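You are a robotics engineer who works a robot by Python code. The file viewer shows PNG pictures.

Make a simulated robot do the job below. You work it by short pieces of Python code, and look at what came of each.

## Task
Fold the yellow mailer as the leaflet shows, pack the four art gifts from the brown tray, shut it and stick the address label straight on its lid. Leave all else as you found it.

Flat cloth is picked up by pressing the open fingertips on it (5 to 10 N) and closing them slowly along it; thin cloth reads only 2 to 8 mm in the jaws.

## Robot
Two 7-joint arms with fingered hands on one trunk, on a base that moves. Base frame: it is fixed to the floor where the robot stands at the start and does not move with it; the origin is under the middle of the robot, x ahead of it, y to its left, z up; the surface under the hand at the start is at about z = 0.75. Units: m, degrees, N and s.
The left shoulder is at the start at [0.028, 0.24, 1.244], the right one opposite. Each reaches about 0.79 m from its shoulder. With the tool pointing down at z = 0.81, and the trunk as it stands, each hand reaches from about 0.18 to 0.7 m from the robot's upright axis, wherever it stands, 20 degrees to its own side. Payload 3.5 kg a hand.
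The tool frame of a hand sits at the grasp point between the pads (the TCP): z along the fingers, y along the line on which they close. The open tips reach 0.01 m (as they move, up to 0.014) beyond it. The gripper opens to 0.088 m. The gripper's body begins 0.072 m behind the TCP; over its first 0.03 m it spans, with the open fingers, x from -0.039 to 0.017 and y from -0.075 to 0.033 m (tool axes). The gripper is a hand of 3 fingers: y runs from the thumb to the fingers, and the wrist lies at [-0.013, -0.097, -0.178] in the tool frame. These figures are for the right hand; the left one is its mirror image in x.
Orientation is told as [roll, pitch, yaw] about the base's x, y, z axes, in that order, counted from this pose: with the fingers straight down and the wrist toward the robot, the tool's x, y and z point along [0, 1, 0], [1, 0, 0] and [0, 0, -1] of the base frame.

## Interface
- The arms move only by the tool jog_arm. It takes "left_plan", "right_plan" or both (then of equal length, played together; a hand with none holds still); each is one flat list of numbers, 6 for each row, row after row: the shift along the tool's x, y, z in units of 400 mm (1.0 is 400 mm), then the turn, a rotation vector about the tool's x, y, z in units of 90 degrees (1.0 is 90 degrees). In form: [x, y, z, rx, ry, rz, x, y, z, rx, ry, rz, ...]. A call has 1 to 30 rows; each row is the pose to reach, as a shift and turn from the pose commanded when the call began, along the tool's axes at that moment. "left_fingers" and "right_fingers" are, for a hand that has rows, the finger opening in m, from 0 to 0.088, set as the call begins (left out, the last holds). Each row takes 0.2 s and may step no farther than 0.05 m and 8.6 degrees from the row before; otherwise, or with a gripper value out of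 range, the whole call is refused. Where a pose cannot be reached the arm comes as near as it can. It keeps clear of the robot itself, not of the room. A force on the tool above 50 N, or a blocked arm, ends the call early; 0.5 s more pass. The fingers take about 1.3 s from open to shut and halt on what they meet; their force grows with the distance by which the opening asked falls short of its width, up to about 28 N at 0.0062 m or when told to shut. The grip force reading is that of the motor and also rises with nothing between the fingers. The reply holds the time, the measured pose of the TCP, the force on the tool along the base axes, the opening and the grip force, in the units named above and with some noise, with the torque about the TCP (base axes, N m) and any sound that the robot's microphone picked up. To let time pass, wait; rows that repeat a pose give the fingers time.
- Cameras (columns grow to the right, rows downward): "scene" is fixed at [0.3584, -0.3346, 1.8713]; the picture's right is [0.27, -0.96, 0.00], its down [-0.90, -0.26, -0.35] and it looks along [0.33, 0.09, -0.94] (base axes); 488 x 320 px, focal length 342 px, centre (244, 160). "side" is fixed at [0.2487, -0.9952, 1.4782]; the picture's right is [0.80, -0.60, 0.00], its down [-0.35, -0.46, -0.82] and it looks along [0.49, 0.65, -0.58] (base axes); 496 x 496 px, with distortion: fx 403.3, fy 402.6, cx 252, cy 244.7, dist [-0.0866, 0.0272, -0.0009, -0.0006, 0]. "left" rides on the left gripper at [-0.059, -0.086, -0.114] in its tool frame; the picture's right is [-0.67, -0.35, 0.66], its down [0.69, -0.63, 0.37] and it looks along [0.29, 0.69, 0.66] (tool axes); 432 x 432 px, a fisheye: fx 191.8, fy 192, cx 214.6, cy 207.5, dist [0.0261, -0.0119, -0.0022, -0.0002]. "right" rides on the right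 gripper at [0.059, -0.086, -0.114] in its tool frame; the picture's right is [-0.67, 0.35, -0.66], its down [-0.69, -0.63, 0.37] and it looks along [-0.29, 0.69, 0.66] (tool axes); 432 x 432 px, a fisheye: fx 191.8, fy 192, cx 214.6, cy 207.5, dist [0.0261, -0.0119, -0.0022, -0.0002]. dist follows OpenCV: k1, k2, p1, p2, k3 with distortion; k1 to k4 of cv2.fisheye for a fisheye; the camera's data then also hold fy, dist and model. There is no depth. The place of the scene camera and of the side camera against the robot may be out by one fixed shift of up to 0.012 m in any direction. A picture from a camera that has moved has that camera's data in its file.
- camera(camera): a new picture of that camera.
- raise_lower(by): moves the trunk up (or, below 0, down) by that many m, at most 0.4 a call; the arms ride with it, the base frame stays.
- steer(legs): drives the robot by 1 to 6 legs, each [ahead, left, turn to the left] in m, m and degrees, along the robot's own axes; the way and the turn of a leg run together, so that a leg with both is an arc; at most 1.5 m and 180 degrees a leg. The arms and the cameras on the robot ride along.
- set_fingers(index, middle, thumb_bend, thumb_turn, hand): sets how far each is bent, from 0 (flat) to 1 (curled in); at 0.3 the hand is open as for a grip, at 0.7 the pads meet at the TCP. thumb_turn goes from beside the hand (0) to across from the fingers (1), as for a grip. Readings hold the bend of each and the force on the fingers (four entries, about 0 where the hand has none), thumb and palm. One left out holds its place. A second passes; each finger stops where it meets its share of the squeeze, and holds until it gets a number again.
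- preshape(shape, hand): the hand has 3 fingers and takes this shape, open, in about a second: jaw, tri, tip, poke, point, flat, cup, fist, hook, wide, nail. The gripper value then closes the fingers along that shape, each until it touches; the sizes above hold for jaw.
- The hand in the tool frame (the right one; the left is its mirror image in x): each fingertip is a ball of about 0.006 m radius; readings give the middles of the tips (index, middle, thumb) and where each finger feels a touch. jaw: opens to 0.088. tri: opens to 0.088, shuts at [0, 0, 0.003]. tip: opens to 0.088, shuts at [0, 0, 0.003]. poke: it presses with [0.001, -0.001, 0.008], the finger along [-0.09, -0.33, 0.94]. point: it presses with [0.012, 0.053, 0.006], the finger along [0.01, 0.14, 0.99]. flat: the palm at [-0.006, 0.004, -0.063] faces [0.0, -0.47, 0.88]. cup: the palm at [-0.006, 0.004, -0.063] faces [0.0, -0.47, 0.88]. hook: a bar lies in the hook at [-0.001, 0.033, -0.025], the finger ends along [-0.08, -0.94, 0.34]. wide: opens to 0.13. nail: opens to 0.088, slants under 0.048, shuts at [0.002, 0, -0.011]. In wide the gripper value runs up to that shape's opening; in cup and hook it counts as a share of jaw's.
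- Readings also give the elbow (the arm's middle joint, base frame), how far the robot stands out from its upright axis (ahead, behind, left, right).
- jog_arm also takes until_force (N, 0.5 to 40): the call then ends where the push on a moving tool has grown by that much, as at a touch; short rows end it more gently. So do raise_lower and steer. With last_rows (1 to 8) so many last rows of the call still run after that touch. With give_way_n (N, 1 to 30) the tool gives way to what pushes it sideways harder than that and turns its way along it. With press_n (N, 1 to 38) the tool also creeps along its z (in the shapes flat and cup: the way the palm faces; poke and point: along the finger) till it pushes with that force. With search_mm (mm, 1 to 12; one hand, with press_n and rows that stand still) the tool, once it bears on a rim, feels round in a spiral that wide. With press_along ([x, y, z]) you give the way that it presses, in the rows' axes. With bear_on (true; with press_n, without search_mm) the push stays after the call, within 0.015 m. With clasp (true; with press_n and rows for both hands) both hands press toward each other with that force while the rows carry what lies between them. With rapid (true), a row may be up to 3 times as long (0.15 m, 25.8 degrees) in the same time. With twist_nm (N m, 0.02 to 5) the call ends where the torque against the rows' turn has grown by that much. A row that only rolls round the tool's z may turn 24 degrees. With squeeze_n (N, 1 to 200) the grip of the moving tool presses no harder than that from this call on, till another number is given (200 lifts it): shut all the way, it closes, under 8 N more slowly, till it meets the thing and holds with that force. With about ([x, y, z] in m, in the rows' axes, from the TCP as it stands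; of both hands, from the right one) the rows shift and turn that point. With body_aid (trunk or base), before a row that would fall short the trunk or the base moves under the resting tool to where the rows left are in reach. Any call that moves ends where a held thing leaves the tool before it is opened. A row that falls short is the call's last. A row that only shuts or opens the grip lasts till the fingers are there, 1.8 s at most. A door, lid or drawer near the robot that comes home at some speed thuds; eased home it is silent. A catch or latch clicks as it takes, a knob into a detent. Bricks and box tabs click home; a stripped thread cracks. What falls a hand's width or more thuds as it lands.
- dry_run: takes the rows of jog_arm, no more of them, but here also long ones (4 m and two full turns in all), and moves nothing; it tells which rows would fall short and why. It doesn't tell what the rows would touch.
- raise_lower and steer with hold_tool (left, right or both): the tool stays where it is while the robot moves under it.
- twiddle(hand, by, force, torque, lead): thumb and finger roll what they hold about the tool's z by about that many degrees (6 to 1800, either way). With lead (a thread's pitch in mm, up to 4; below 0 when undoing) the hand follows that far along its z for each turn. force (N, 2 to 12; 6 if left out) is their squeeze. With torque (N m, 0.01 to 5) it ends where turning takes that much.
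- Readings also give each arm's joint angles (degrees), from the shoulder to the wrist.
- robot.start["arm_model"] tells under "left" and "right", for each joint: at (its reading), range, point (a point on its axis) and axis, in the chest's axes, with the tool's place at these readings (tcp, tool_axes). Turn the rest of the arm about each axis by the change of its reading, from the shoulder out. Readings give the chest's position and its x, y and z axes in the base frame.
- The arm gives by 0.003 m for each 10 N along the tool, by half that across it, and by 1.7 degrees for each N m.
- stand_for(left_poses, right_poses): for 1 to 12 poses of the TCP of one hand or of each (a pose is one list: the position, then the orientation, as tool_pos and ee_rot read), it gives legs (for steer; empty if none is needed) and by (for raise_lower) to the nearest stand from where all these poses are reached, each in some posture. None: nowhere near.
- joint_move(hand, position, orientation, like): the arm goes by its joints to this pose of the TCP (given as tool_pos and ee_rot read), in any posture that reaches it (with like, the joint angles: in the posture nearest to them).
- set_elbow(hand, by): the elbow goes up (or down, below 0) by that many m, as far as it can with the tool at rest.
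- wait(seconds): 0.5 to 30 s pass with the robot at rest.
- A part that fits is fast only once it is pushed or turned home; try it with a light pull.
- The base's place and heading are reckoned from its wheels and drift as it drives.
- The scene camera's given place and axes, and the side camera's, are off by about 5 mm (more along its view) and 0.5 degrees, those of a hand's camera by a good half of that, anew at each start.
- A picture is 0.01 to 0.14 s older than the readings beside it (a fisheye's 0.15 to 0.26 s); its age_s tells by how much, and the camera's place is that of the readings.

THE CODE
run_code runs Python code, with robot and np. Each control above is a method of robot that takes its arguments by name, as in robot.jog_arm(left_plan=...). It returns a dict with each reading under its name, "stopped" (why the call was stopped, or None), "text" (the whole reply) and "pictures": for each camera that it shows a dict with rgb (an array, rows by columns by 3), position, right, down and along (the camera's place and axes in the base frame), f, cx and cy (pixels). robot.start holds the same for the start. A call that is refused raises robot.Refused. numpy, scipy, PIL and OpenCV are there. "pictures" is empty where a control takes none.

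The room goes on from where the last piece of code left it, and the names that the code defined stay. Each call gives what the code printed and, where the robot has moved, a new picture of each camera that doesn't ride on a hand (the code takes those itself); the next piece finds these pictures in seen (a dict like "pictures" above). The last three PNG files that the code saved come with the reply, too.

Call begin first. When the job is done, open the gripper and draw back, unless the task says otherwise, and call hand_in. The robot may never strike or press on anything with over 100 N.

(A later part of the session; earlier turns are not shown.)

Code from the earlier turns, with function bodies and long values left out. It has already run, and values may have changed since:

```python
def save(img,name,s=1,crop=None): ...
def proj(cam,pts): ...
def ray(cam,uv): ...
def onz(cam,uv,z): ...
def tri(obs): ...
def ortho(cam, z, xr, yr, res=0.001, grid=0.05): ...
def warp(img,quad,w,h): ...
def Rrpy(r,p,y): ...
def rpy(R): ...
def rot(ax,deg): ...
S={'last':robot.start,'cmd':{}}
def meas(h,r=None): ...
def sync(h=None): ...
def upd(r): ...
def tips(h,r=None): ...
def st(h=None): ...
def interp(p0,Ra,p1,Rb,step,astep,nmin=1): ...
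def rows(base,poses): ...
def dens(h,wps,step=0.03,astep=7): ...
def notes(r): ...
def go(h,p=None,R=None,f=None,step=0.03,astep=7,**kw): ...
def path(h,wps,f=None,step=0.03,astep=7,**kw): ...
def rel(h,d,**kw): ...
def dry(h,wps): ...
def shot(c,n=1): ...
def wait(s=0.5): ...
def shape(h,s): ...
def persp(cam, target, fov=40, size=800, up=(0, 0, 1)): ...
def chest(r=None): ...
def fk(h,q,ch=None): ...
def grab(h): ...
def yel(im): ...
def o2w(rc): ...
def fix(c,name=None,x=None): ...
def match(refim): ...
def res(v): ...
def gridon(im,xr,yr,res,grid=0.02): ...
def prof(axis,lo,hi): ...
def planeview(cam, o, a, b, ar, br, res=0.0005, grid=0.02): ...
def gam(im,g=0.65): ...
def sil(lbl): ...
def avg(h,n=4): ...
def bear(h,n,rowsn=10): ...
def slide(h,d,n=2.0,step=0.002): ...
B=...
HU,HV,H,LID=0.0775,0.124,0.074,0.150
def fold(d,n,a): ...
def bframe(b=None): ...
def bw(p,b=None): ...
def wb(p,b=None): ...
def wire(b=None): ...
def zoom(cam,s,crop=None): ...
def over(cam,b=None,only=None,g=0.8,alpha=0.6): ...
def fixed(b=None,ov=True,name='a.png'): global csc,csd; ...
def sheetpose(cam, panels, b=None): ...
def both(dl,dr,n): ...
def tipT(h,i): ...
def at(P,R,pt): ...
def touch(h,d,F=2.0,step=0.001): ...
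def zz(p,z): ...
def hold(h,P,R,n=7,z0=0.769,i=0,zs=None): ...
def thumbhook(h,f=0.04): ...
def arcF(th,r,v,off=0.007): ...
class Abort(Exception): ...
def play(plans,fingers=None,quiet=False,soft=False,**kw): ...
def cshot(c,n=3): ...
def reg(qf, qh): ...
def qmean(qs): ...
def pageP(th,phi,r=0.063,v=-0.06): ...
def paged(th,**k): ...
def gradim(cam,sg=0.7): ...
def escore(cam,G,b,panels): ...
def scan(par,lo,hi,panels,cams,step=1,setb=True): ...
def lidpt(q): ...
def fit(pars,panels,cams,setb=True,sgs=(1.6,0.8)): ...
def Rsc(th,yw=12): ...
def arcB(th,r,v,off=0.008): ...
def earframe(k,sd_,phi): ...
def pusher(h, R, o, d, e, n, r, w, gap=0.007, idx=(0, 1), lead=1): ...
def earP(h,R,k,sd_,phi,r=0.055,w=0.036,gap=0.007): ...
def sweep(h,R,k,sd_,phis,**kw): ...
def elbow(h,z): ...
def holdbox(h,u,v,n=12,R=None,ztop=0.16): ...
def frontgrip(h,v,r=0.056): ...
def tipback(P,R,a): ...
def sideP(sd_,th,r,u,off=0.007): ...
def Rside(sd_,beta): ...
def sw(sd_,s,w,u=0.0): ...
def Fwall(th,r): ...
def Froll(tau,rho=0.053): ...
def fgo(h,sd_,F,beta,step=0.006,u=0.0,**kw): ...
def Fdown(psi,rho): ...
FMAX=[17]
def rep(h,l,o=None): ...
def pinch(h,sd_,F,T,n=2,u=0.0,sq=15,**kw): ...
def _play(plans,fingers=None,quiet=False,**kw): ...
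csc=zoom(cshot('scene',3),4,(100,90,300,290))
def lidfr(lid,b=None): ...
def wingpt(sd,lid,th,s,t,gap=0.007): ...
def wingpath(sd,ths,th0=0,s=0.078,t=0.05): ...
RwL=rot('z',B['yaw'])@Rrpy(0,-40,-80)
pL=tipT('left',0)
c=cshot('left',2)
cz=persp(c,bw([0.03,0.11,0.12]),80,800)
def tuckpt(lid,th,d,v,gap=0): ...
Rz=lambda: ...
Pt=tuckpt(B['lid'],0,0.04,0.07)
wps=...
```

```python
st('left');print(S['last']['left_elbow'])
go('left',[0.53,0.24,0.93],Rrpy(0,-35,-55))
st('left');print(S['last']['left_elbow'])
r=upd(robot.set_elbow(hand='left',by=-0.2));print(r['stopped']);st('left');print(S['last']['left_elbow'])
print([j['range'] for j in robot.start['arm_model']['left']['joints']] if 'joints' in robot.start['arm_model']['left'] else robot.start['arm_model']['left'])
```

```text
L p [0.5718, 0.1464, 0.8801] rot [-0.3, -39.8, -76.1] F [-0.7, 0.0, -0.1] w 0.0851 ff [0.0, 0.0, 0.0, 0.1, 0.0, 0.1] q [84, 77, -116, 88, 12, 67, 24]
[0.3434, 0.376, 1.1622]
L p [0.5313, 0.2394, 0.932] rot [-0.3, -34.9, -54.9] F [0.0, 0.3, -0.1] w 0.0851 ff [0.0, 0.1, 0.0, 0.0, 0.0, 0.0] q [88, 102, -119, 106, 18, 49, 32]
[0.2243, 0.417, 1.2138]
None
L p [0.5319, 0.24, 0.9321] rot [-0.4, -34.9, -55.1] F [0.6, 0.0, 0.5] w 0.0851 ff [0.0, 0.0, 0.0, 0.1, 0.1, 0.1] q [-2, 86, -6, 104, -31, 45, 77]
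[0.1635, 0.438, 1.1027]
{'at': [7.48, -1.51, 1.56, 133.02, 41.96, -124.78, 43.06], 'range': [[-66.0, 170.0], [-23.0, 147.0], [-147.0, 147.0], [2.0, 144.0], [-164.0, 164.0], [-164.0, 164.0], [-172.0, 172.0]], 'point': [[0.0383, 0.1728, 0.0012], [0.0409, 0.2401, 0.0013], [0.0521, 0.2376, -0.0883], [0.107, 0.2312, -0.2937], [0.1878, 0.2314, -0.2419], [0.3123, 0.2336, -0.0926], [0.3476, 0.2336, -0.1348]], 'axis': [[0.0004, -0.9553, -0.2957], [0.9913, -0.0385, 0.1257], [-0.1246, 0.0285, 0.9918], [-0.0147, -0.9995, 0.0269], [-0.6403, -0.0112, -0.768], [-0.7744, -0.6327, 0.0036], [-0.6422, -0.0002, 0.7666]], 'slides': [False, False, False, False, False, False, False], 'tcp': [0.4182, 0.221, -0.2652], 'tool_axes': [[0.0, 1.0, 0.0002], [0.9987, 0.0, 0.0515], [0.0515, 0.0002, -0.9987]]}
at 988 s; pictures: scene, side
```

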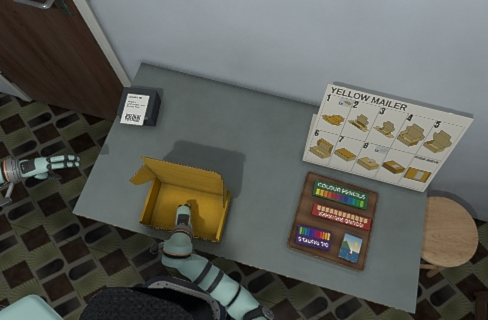

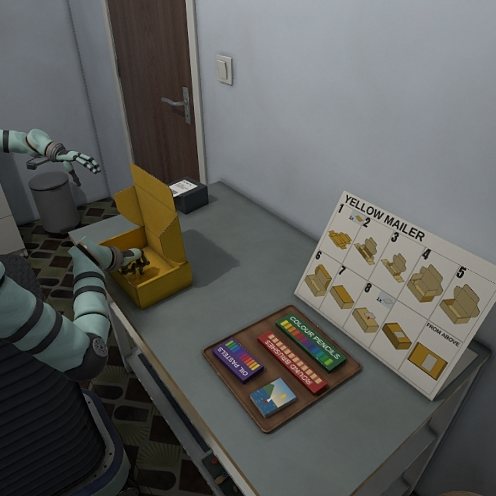

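```python
def dr(h,wps,step=0.05,astep=10):
    w=dens(h,wps,step,astep)
    if len(w)>30: w=[w[int(round(i))] for i in np.linspace(0,len(w)-1,30)]
    t=robot.dry_run(**{h+'_plan':rows(S['cmd'][h],w)})['text'];print(len(w),t.split('\n')[0])
wps=[([0.58,0.2,0.96],Rrpy(0,-15,-15)),(bw([0.065,0.22,0.33]),Rz()@Rrpy(0,-8,-5)),(bw([Pt[0],0.07,0.33]),Rz()@Rrpy(0,-5,0)),(bw(Pt),Rz()@Rrpy(0,-5,0))]
dr('left',wps)
seq=[(5,3,-28),(20,0,-45),(40,-8,-55),(65,-12,-58),(92,-12,-60)]
dr('left',wps+[(bw(tuckpt(ph,th,0.04,0.07)),Rz()@Rrpy(0,pt,0)) for th,ph,pt in seq])
```

```text
14 every row is in reach
22 every row is in reach
at 988 s; pictures: scene, side
```

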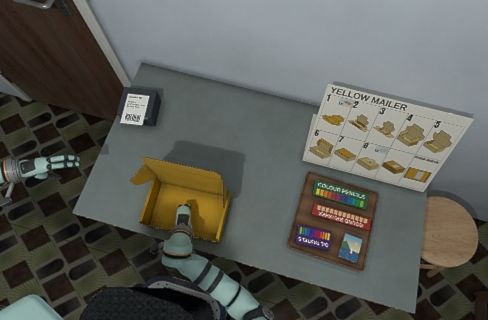

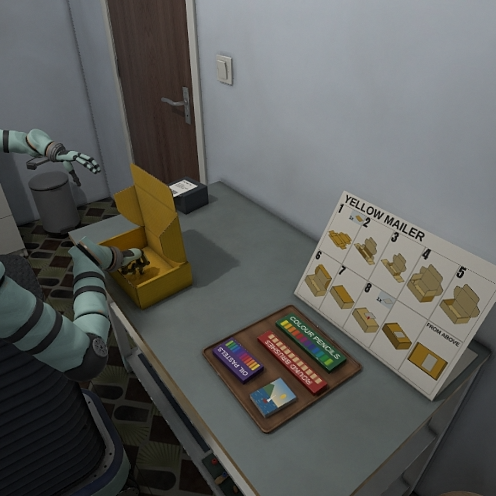

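```python
B.update(Bk=92.5,lid=0.3)
Pt=tuckpt(B['lid'],0,0.04,0.07);print(Pt)
path('left',[([0.58,0.2,0.96],Rrpy(0,-15,-15)),(bw([0.065,0.23,0.33]),Rz()@Rrpy(0,-8,-5)),(bw([Pt[0],0.07,0.33]),Rz()@Rrpy(0,-8,0))],f=0.05)
go('left',bw(Pt),step=0.015)
st();fixed()
c=cshot('left',2);cz=persp(c,bw([0.06,0.04,0.24]),90,800);save(over(cz),'b.png')
```

```text
[0.06499071 0.07       0.26370273]
L p [0.6078, -0.0257, 1.0145] rot [-0.2, -7.8, 3.7] F [-0.2, -0.5, -0.4] w 0.0499 ff [0.1, 0.1, 0.0, 0.1, 0.0, 0.0] q [101, 53, -81, 118, 84, -100, 126]
R p [0.5319, -0.0979, 0.7592] rot [0.0, -14.5, 13.2] F [2.9, 1.4, 9.4] w 0.0 ff [9.6, 0.1, 0.1, 0.0, 0.0, 0.1] q [32, 20, -57, 108, 12, -87, 85]
at 995 s; pictures: scene, side, a.png, b.png
```

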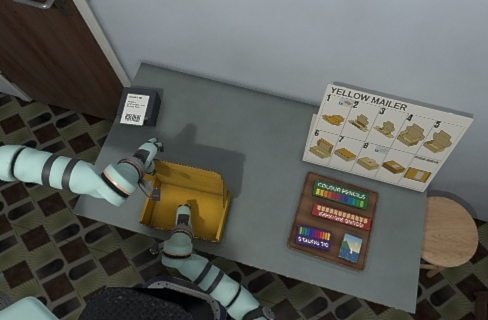

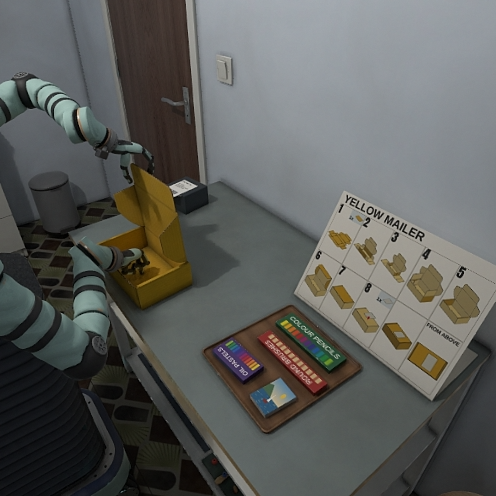

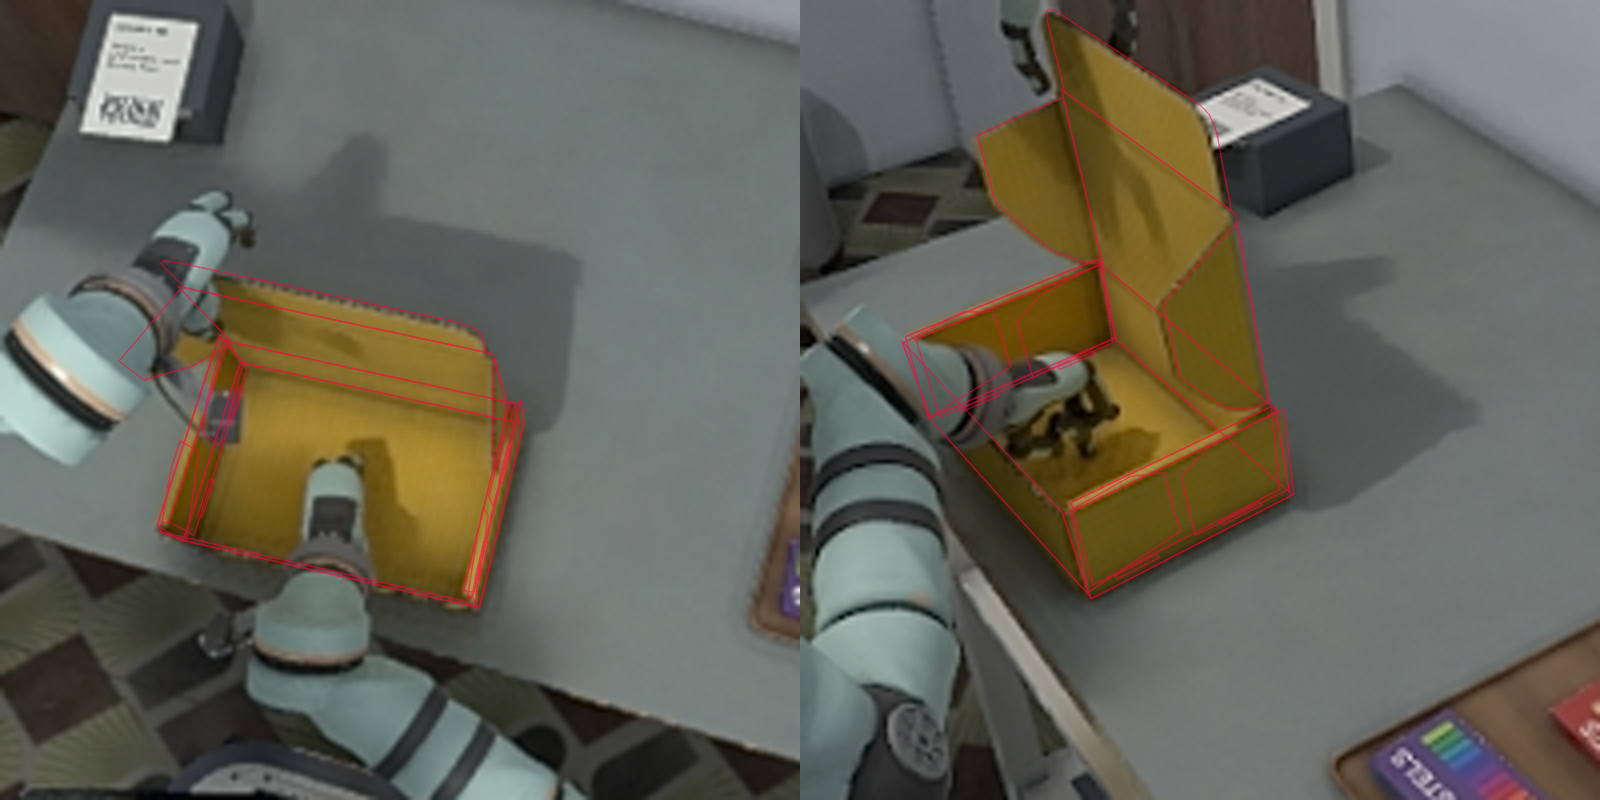

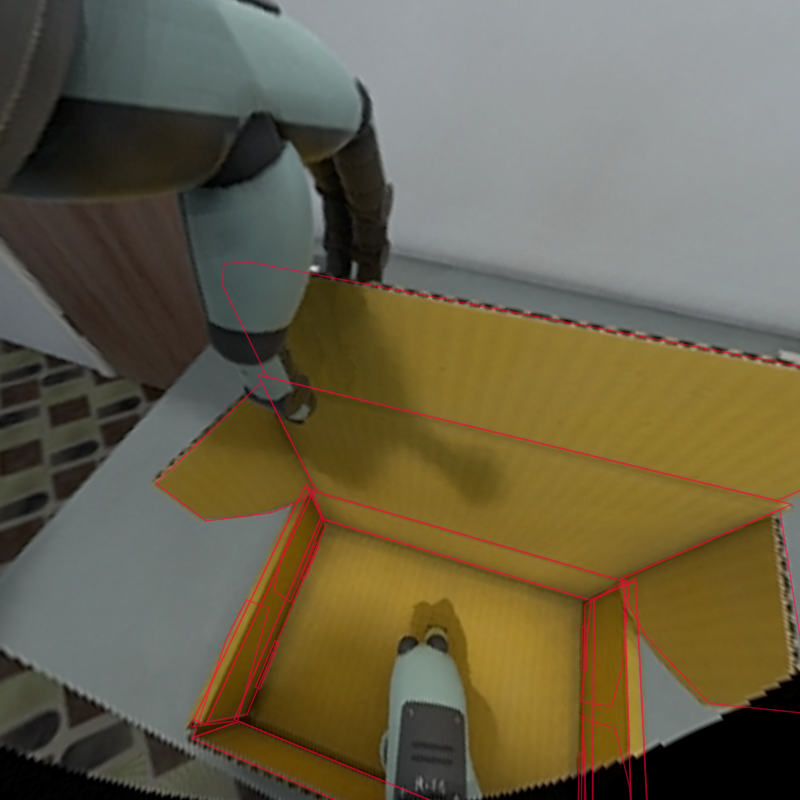

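```python
p,R=S['cmd']['left']
play({'left':[(p,R)]*3},{'left':0.0},squeeze_n=26)
st('left')
pp=np.array([0,0,0.003]);DT=0.037
def tk(th,ph,pt):
    R=Rz()@Rrpy(0,pt,0);go('left',at(bw(tuckpt(ph,th,DT,0.07)),R,pp),R,step=0.006,astep=4);rep('left',th)
    r=S['last']
    if np.linalg.norm(r['left_force'])>14: raise Abort('F')
FMAX[0]=40
for a in [(2,2,-18),(6,3,-28),(13,2,-37),(22,0,-45),(32,-3,-51),(42,-6,-55)]: tk(*a)
B.update(lid=-6,tuck=42)
fixed();st()
c=cshot('left',2);cz=persp(c,bw([0.06,0.0,0.2]),100,800);save(over(cz),'b.png')
```

```text
L p [0.6079, -0.0257, 1.0141] rot [-0.2, -7.8, 3.7] F [1.1, 0.3, 0.9] w 0.0 ff [16.8, 8.9, 0.0, 0.0, 25.6, 0.0] q [101, 53, -81, 118, 84, -100, 126]
2 ff [17.6, 8.7, 0.0, 0.0, 26.6, 0.0] F [-0.7  0.7  0. ] hold [ 1.4  2.2 10.8]
6 ff [18.7, 8.6, 0.0, 0.0, 28.3, 0.0] F [-0.3  2.5  0.1] hold [ 1.7 -0.1 10.9]
13 ff [20.6, 8.5, 0.0, 0.1, 30.3, 0.0] F [-1.4  1.4 -0.2] hold [ 2.4 -0.1  8.8]
22 ff [22.0, 8.3, 0.0, 0.0, 32.0, 0.0] F [-1.6  0.8  0.1] hold [ 1.8 -0.  11.4]
32 ff [20.6, 9.0, 0.0, 0.0, 30.2, 0.0] F [-1.9  0.   1.9] hold [ 1.3 -0.5  9.8]
42 ff [19.9, 9.3, 0.1, 0.0, 28.4, 0.1] F [-2.5 -1.4  5. ] hold [ 1.7 -0.1  9.5]
L p [0.5977, -0.0267, 1.0077] rot [0.3, -54.5, 3.2] F [-2.4, -1.6, 5.0] w 0.0 ff [19.9, 9.3, 0.1, 0.0, 28.4, 0.1] q [86, 44, -92, 129, 40, -141, 160]
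R p [0.5334, -0.0968, 0.7594] rot [0.0, -14.5, 13.1] F [1.7, 0.0, 9.5] w 0.0 ff [9.2, 0.0, 0.0, 0.0, 0.0, 0.1] q [32, 19, -56, 108, 12, -88, 85]
at 1003 s; pictures: scene, side, a.png, b.png
```

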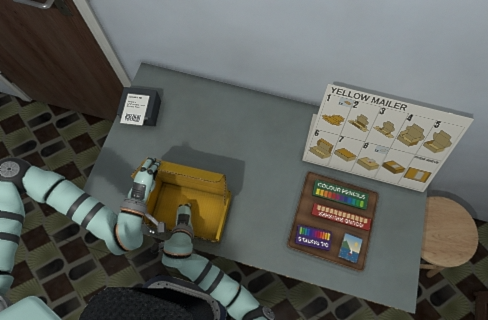

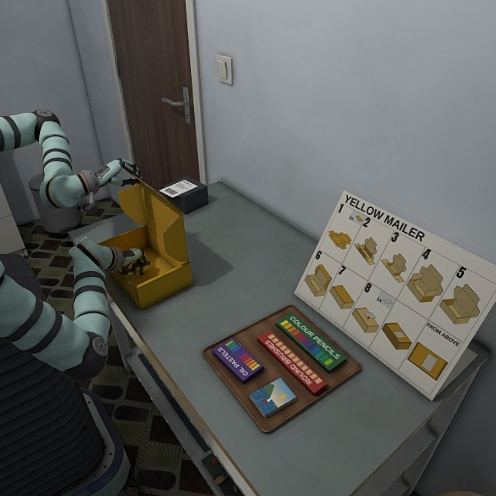

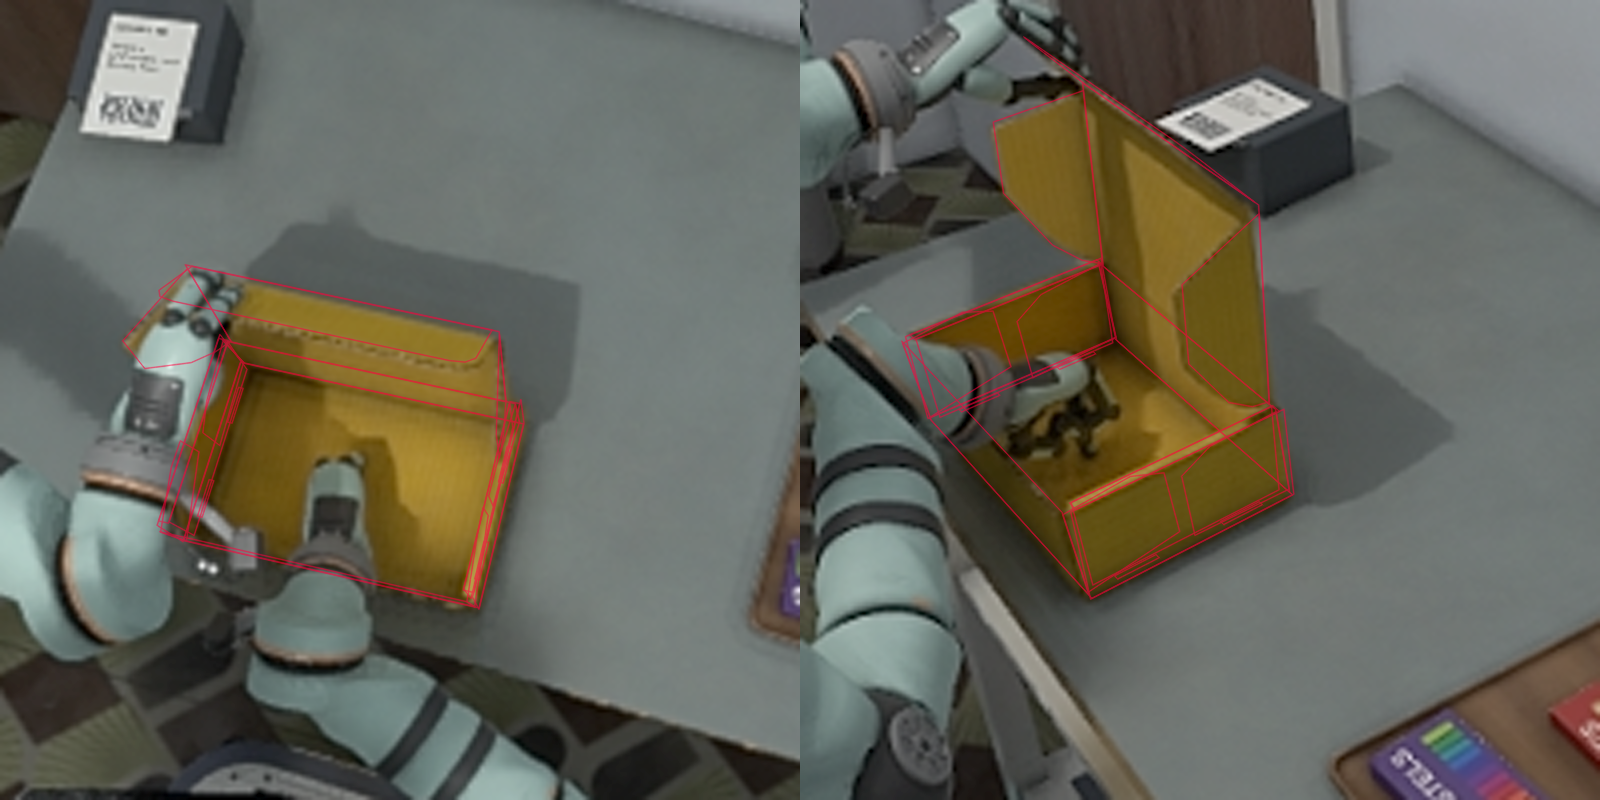

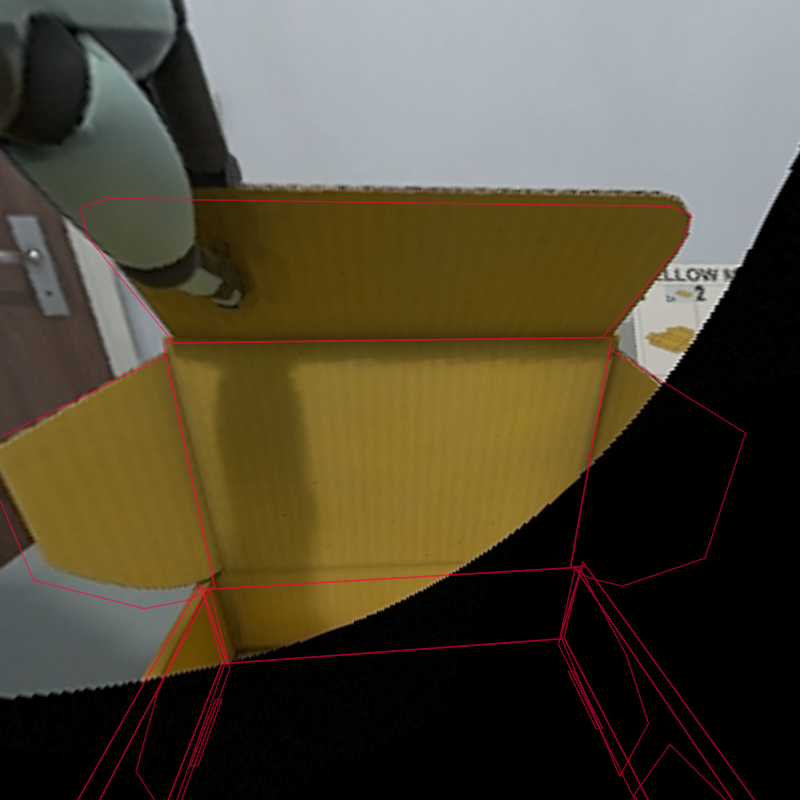

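```python
for a in [(52,-8,-56),(62,-10,-57),(72,-11,-58),(82,-12,-58),(90,-12,-59)]: tk(*a)
B.update(lid=-12,tuck=88)
fixed();st()
fit(['Bk','lid','tuck'],['lid','wL','wR','tuck'],[csc,csd])
save(np.hstack([over(csc),over(csd)]),'a.png')
c=cshot('left',2);cz=persp(c,bw([0.06,0.0,0.2]),100,800);save(over(cz),'b.png')
```

```text
52 ff [19.8, 10.2, 0.1, 0.1, 26.8, 0.1] F [-2.2 -0.8  6.9] hold [ 1.6 -0.5  8.8]
62 ff [19.1, 12.7, 0.0, 0.0, 23.8, 0.1] F [-1.2 -0.6 11.7] hold [ 1.5  0.2 11.9]
72 ff [20.5, 13.0, 0.1, 0.1, 23.1, 0.0] F [-1.  -3.3 14.1] hold [1.8 1.4 8.8]
Traceback (most recent call last):
  File "code102", line 1, in <module>
    for a in [(52,-8,-56),(62,-10,-57),(72,-11,-58),(82,-12,-58),(90,-12,-59)]: tk(*a)
                                                                                ~~^^^^
  File "code101", line 8, in tk
    if np.linalg.norm(r['left_force'])>14: raise Abort('F')
                                           ^^^^^^^^^^^^^^^^
Abort: F
at 1005 s; pictures: scene, side
```

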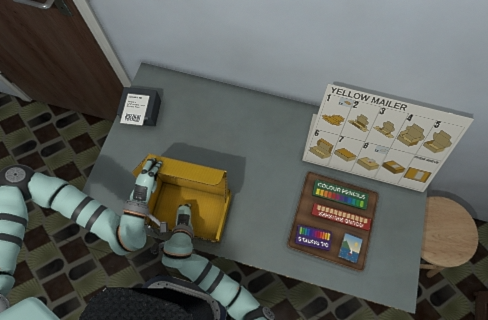

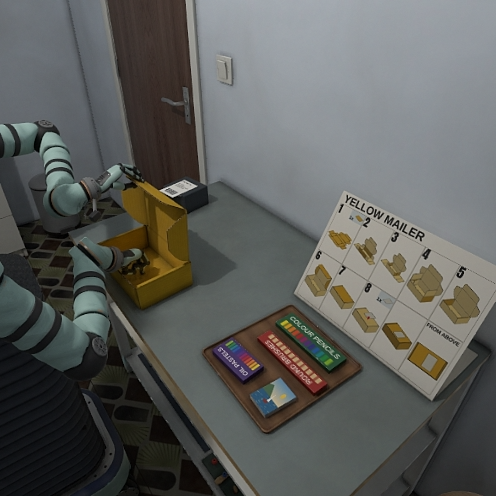

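```python
B.update(lid=-10,tuck=65)
fixed();st();print(S['last']['left_fingertips'],S['last']['left_torque'] if 'left_torque' in S['last'] else [k for k in S['last'] if 'torq' in k])
c=cshot('left',2);cz=persp(c,bw([0.06,0.0,0.2]),100,800)
fit(['Bk','lid','tuck'],['lid','wL','wR','tuck'],[csc,csd,cz])
save(np.hstack([over(csc),over(csd)]),'a.png');save(over(cz),'b.png')
print(wb(tips('left')),tuckpt(B['lid'],B['tuck'],0,0.07))
c=cshot('side',3);save(c['rgb'],'c.png',8,(90,140,190,230))
```

```text
L p [0.6013, -0.0271, 0.997] rot [0.6, -58.5, 3.3] F [-0.8, -3.4, 14.1] w 0.0 ff [20.5, 13.0, 0.1, 0.1, 23.1, 0.0] q [80, 43, -91, 127, 29, -139, 156]
R p [0.533, -0.0968, 0.7594] rot [0.1, -14.6, 13.1] F [1.7, 1.5, 8.8] w 0.0 ff [8.9, 0.0, 0.0, 0.0, 0.0, 0.0] q [32, 19, -57, 108, 12, -87, 85]
[[-0.0059, 0.0045, 0.0039], [0.0089, 0.0052, 0.0042], [-0.0008, -0.0045, 0.0024]] [-0.01, -0.11, -0.01]
fit {'Bk': 92.8, 'lid': -9.7, 'tuck': 64.6}
[[0.06500628 0.06320561 0.24726697]
 [0.06565064 0.078002   0.24778805]
 [0.05903294 0.06835246 0.24040481]] [0.09190564 0.07       0.22282526]
at 1005 s; pictures: a.png, b.png, c.png
```

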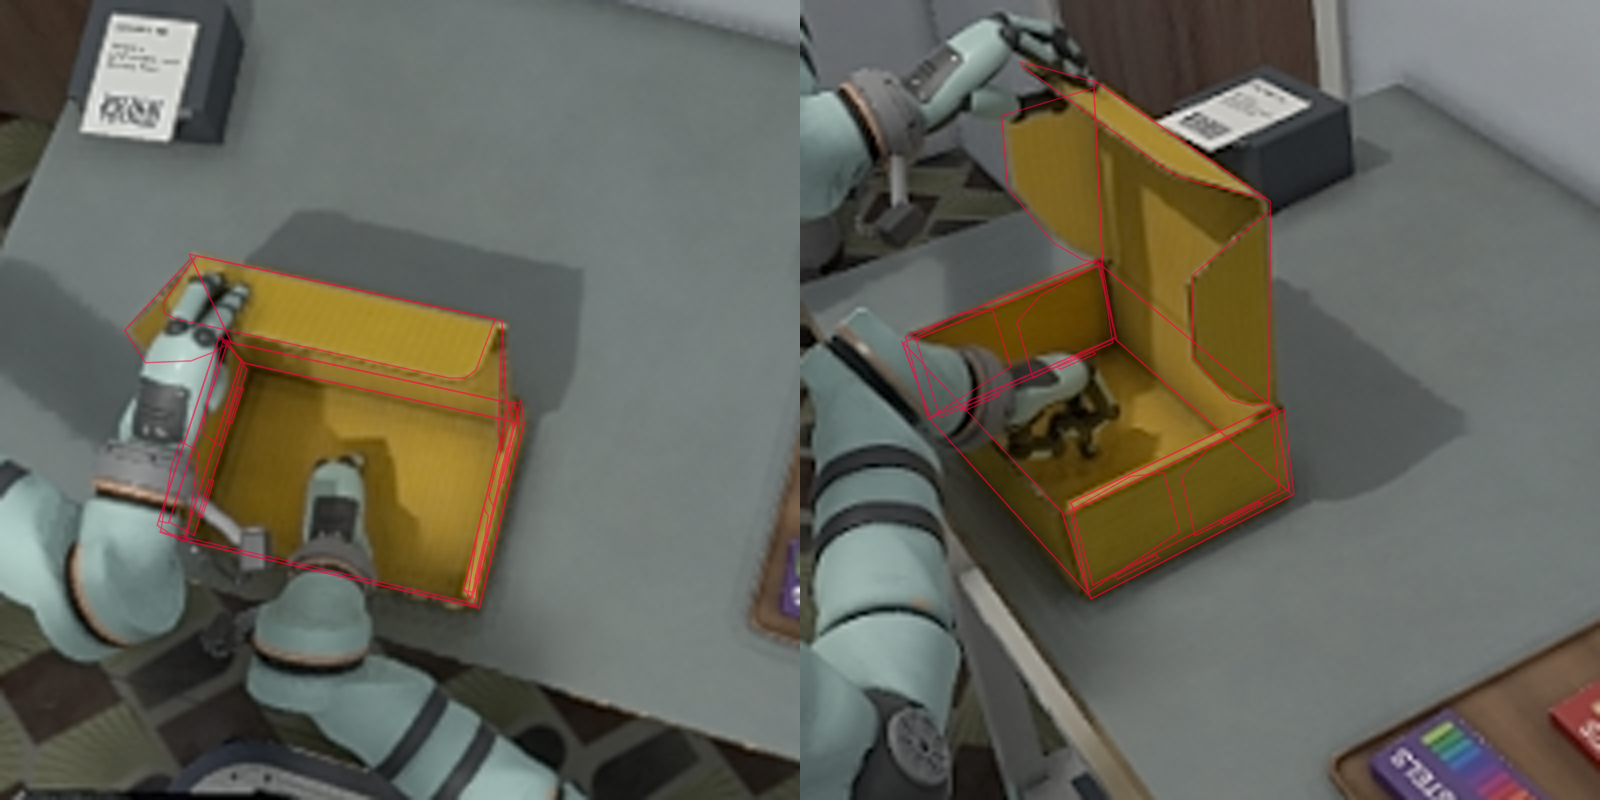

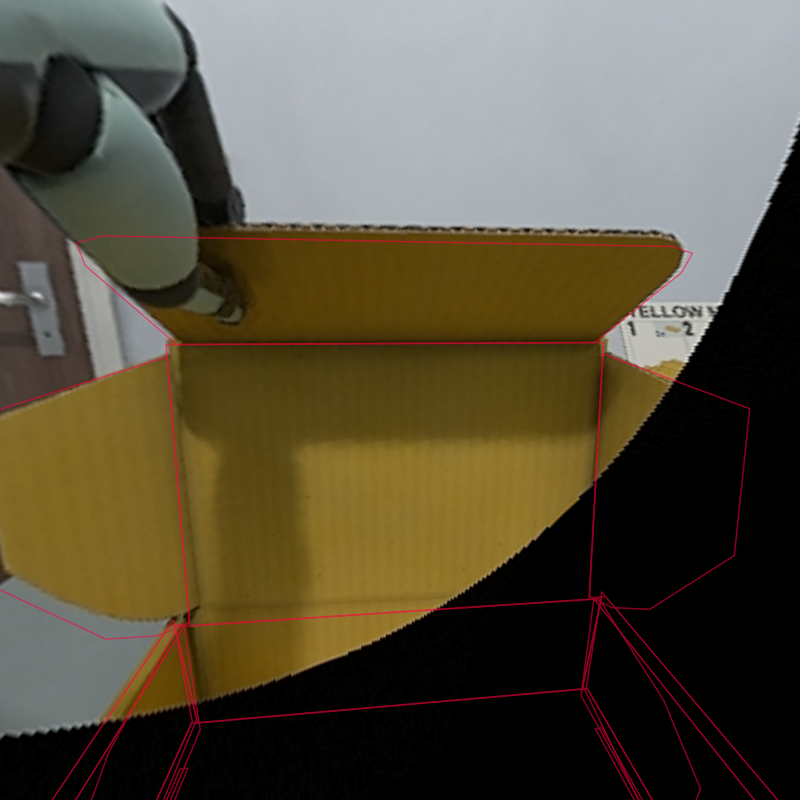

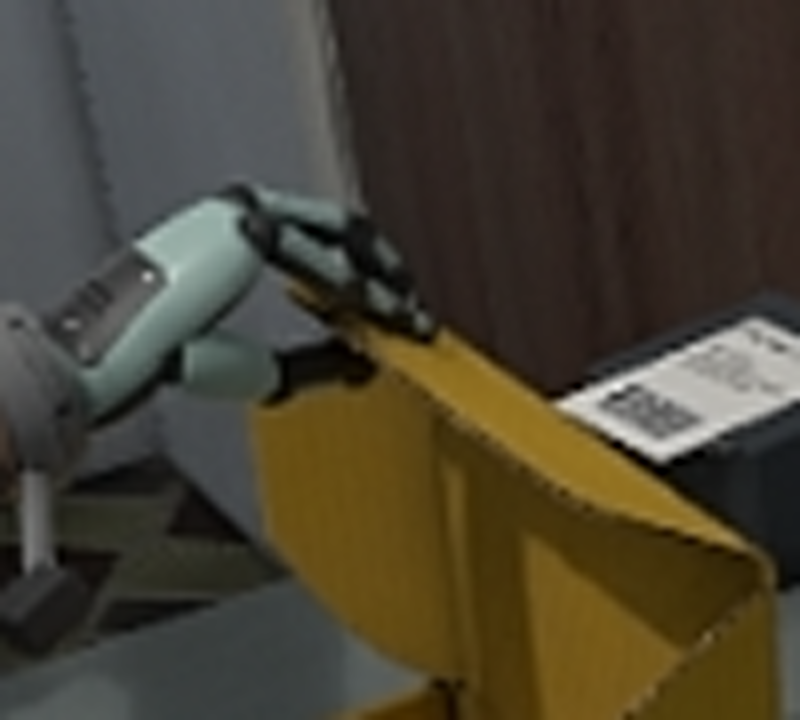

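```python
def tw(th,ph,pt,yw=0):
    R=Rz()@Rrpy(0,pt,yw);return (at(bw(tuckpt(ph,th,DT,0.07)),R,pp),R)
for e in [[(72,-11,-66)],[(72,-11,-66),(80,-13,-74)],[(72,-11,-66),(80,-13,-74),(88,-15,-80)],[(72,-11,-66),(80,-16,-70),(88,-20,-74)]]:
    dr('left',[tw(*a) for a in e],0.01,3)
print(wb(meas('right')[0]+meas('right')[1]@np.array([-0.013,-0.097,-0.178])),wb(meas('right')[0]+meas('right')[1]@np.array([0.059,-0.086,-0.114])))
p,R=tw(88,-15,-80);print(wb(p+R@np.array([0.013,-0.097,-0.178])),wb(p+R@np.array([-0.059,-0.086,-0.114])))
p,R=tw(88,-20,-74);print(wb(p+R@np.array([0.013,-0.097,-0.178])),wb(p+R@np.array([-0.059,-0.086,-0.114])))
```

```text
3 every row is in reach
6 every row is in reach
8 every row is in reach
7 every row is in reach
[-0.14836123 -0.03108883  0.15567929] [-0.13348902  0.04437125  0.09664036]
[-0.12537972  0.083       0.16550438] [-0.06044189  0.011       0.16522378]
[-0.11742579  0.083       0.18601945] [-0.05287303  0.011       0.17895254]
at 1005 s; pictures: scene, side
```

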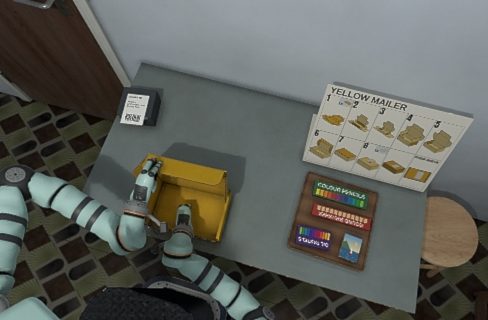

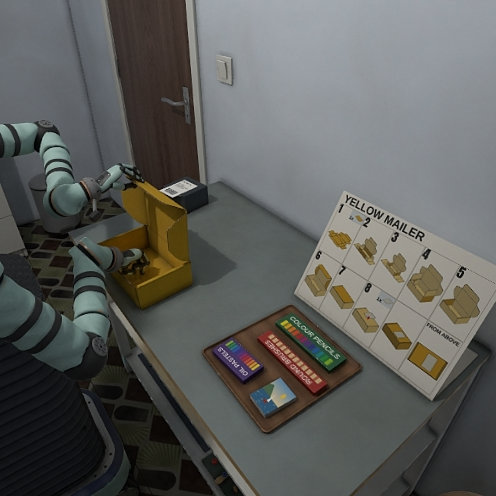

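```python
for a in [(72,-11,-63),(73,-12,-67),(78,-15,-71),(84,-18,-74),(90,-20,-76),(95,-21,-78)]: tk(*a)
B.update(lid=-19,tuck=88)
fixed();st()
c=cshot('left',2);cz=persp(c,bw([0.06,0.0,0.2]),100,800)
fit(['Bk','lid','tuck'],['lid','wL','wR','tuck'],[csc,csd,cz])
save(np.hstack([over(csc),over(csd)]),'a.png');save(over(cz),'b.png')
```

```text
72 ff [19.6, 12.2, 0.0, 0.0, 23.6, 0.0] F [-1.2 -3.3  9. ] hold [2.4 1.5 9.3]
73 ff [19.7, 12.1, 0.0, 0.1, 23.2, 0.0] F [-1.2 -2.   9.5] hold [ 2.9 -0.1 12. ]
78 ff [20.2, 11.5, 0.1, 0.1, 22.7, 0.0] F [-0.3 -2.9 10.1] hold [3.3 0.8 9.3]
84 ff [20.3, 11.1, 0.1, 0.0, 22.4, 0.0] F [-0.9 -2.5  9.7] hold [ 2.2 -0.1 10.7]
90 ff [20.2, 11.1, 0.0, 0.0, 22.7, 0.0] F [ 0.1 -1.6  8.5] hold [ 1.2  0.7 12.3]
95 ff [20.6, 11.0, 0.0, 0.1, 22.7, 0.1] F [-0.7 -3.2  8.5] hold [ 2.3  1.1 11.7]
L p [0.6236, -0.0256, 0.9774] rot [1.0, -78.6, 2.6] F [-0.5, -3.2, 8.5] w 0.0 ff [20.6, 11.0, 0.0, 0.1, 22.7, 0.1] q [69, 38, -92, 111, -6, -132, 152]
R p [0.5333, -0.0968, 0.7594] rot [0.1, -14.6, 13.1] F [2.2, 1.3, 11.7] w 0.0 ff [10.9, 0.0, 0.1, 0.0, 0.0, 0.0] q [32, 19, -56, 108, 12, -87, 84]
fit {'Bk': 89.7, 'lid': -15.1, 'tuck': 96.0}
at 1010 s; pictures: scene, side, a.png, b.png
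```

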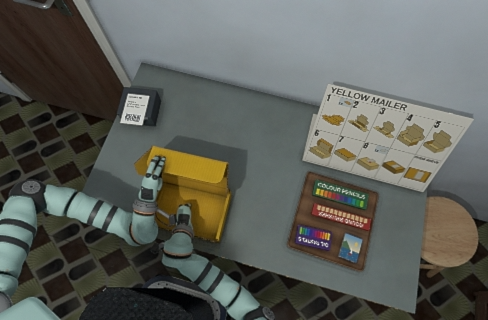

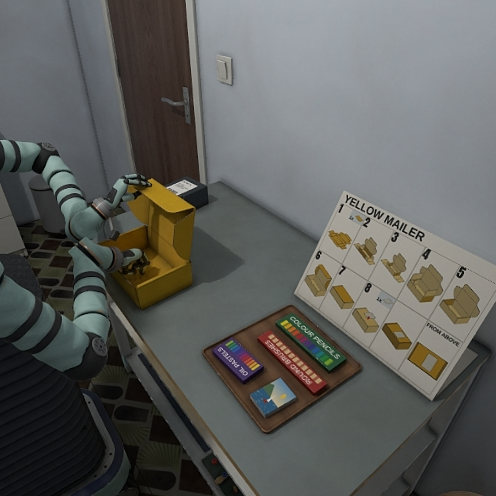

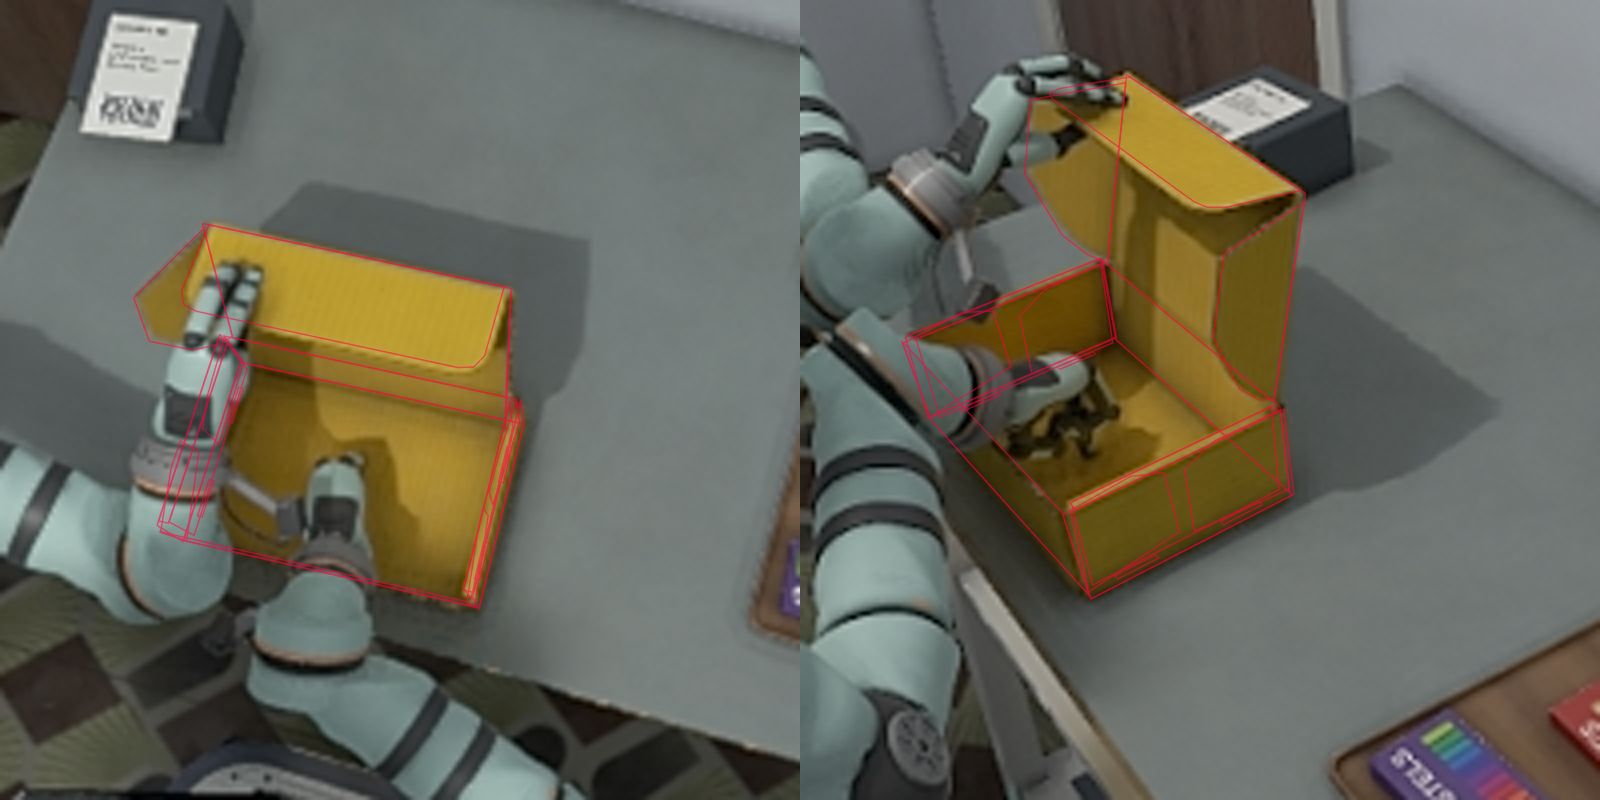

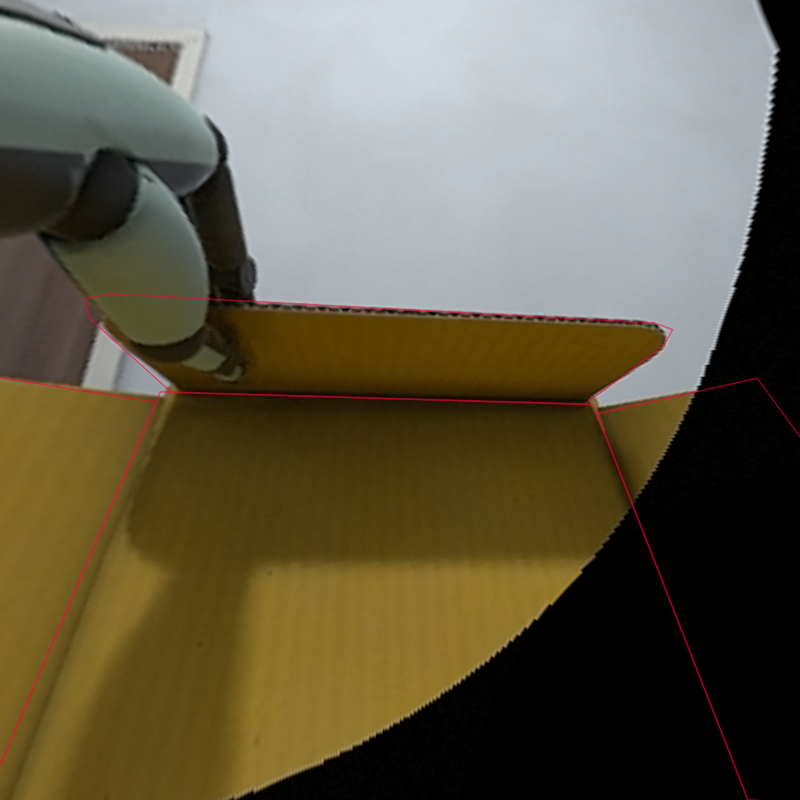

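```python
for a in [(85,-17,-72),(75,-13,-66),(67,-10,-60)]: tk(*a)
for f in [0.015,0.03,0.05]: go('left',f=f)
st('left')
p,R=S['cmd']['left'];go('left',p-R[:,2]*0.06,step=0.015)
B.update(lid=-4,tuck=63)
go('left',bw([0.0,0.24,0.27]),Rz()@Rrpy(0,-35,-15))
fixed();st()
fit(['Bk','lid','tuck','wL','wR'],['lid','wL','wR','tuck'],[csc,csd])
save(np.hstack([over(csc),over(csd)]),'a.png')
```

```text
85 ff [18.7, 10.2, 0.0, 0.2, 24.4, 0.0] F [-0.3 -4.1  4.4] hold [1.6 1.3 9.6]
75 ff [18.0, 9.9, 0.0, 0.1, 24.9, 0.0] F [-0.1 -1.4  3.6] hold [ 1.8  0.9 10.7]
67 ff [17.8, 9.8, 0.0, 0.0, 25.3, 0.0] F [-0.4 -1.5  1.9] hold [1.7 0.4 9.1]
L p [0.6127, -0.0248, 0.9934] rot [0.6, -59.9, 3.1] F [-0.9, -0.9, -0.4] w 0.0487 ff [0.1, 0.0, 0.1, 0.0, 0.0, 0.1] q [68, 42, -80, 124, 12, -126, 138]
Traceback (most recent call last):
  File "code106", line 6, in <module>
    go('left',bw([0.0,0.24,0.27]),Rz()@Rrpy(0,-35,-15))
    ~~^^^^^^^^^^^^^^^^^^^^^^^^^^^^^^^^^^^^^^^^^^^^^^^^^
  File "code4", line 67, in go
    return play({h:dens(h,[(p,R)],step,astep)},None if f is None else {h:f},**kw)
  File "code25", line 10, in play
    if 'every row is in reach' not in t: raise Abort('dry: '+t)
                                         ^^^^^^^^^^^^^^^^^^^^^^
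Abort: dry: left hand would fall short: row 3, 4, 5, 6 (row 3: joint 4 at its end (1 is at the shoulder); short by 0.028 m and 5.0 degrees; another posture of the arm reaches the last pose; with body_aid the robot looks for a place from which the rows are in reach)
left fingertips at the last pose, as now bent (base frame): [[0.557, 0.13, 1.035], [0.56, 0.145, 1.036], [0.508, 0.145, 1.001]]
at 1017 s; pictures: scene, side
```

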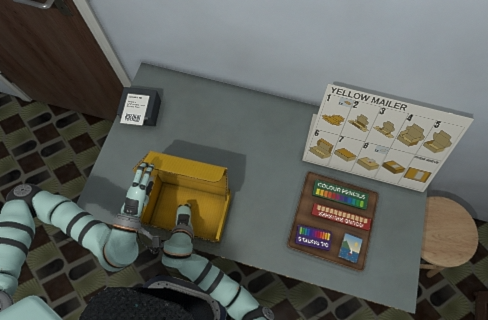

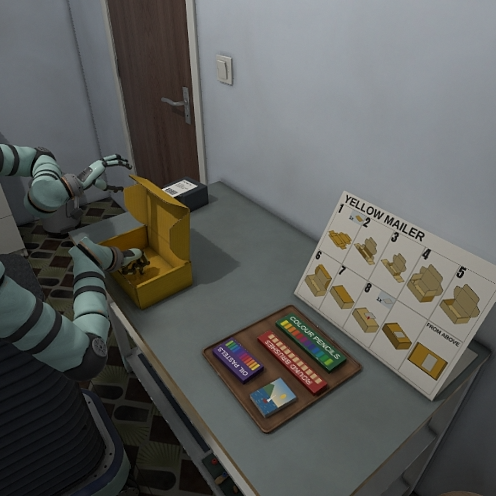

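```python
wps=[(bw([0.025,0.13,0.30]),Rz()@Rrpy(0,-45,-20)),(bw([0.075,0.25,0.29]),Rz()@Rrpy(0,-25,-25)),([0.60,0.22,0.98],Rrpy(0,-10,-20))]
dr('left',wps)
path('left',wps)
sync('right')
rel('right',[0,0,0.012],step=0.003)
rel('right',[-0.015,0,0.115],step=0.015)
fixed();st()
fit(['x','y','yaw'],['sL','sR','pL','pR','F'],[csc,csd])
fit(['Bk','lid','tuck','wL','wR'],['lid','wL','wR','tuck'],[csc,csd])
save(np.hstack([over(csc),over(csd)]),'a.png')
```

```text
8 left hand would fall short: row 3, 4 (row 3: joint 4 at its end (1 is at the shoulder); short by 0.021 m and 8.0 degrees; another posture of the arm reaches the last pose; with body_aid the robot looks for a place from which the rows are in reach)
Traceback (most recent call last):
  File "code107", line 3, in <module>
    path('left',wps)
    ~~~~^^^^^^^^^^^^
  File "code4", line 69, in path
    return play({h:dens(h,wps,step,astep)},None if f is None else {h:f},**kw)
  File "code25", line 10, in play
    if 'every row is in reach' not in t: raise Abort('dry: '+t)
                                         ^^^^^^^^^^^^^^^^^^^^^^
Abort: dry: left hand would fall short: row 3, 4 (row 3: joint 4 at its end (1 is at the shoulder); short by 0.015 m and 5.0 degrees; another posture of the arm reaches the last pose; with body_aid the robot looks for a place from which the rows are in reach)
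left fingertips at the last pose, as now bent (base frame): [[0.628, 0.206, 0.981], [0.633, 0.22, 0.982], [0.573, 0.231, 0.971]]
at 1017 s; pictures: scene, side
```

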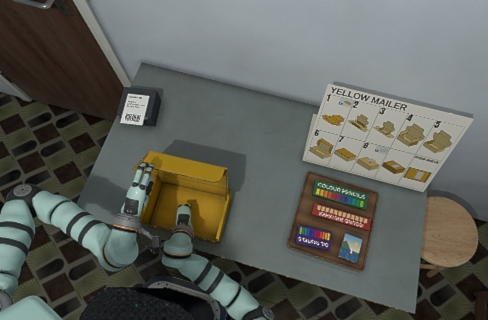

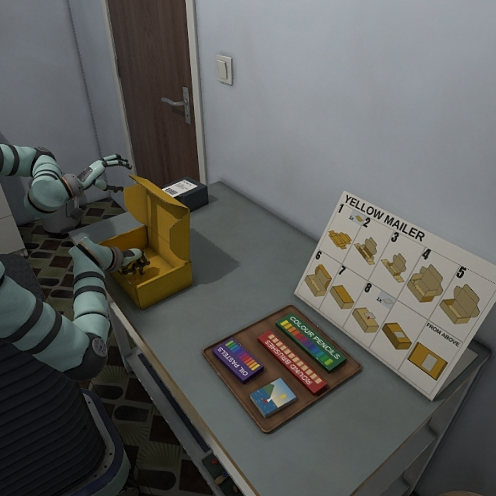

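```python
wps=[(bw([0.018,0.07,0.315]),Rz()@Rrpy(0,-35,0)),(bw([0.085,0.09,0.33]),Rz()@Rrpy(0,-25,-5)),(bw([0.11,0.26,0.31]),Rz()@Rrpy(0,-15,-20)),([0.62,0.2,0.97],Rrpy(0,-10,-20))]
dr('left',wps)
path('left',wps)
sync('right')
rel('right',[0,0,0.012],step=0.003)
rel('right',[-0.015,0,0.115],step=0.015)
fixed();st()
fit(['x','y','yaw'],['sL','sR','pL','pR','F'],[csc,csd])
fit(['Bk','lid','tuck','wL','wR'],['lid','wL','wR','tuck'],[csc,csd])
save(np.hstack([over(csc),over(csd)]),'a.png')
```

```text
11 every row is in reach
L p [0.619, 0.2023, 0.9672] rot [0.1, -9.8, -20.0] F [-0.8, -0.2, -0.2] w 0.0485 ff [0.0, 0.0, 0.0, 0.0, 0.1, 0.0] q [31, 54, 0, 114, 84, -92, 38]
R p [0.5178, -0.0963, 0.8849] rot [-0.1, -14.1, 13.0] F [0.1, -0.3, 0.4] w 0.0 ff [0.0, 0.1, 0.0, 0.0, 0.0, 0.0] q [36, 12, -46, 125, 32, -118, 84]
fit {'x': 0.5452, 'y': -0.1009, 'yaw': 3.5}
fit {'Bk': 84.9, 'lid': -1.7, 'tuck': 63.4, 'wL': 57.6, 'wR': 81.0}
at 1025 s; pictures: scene, side, a.png
```

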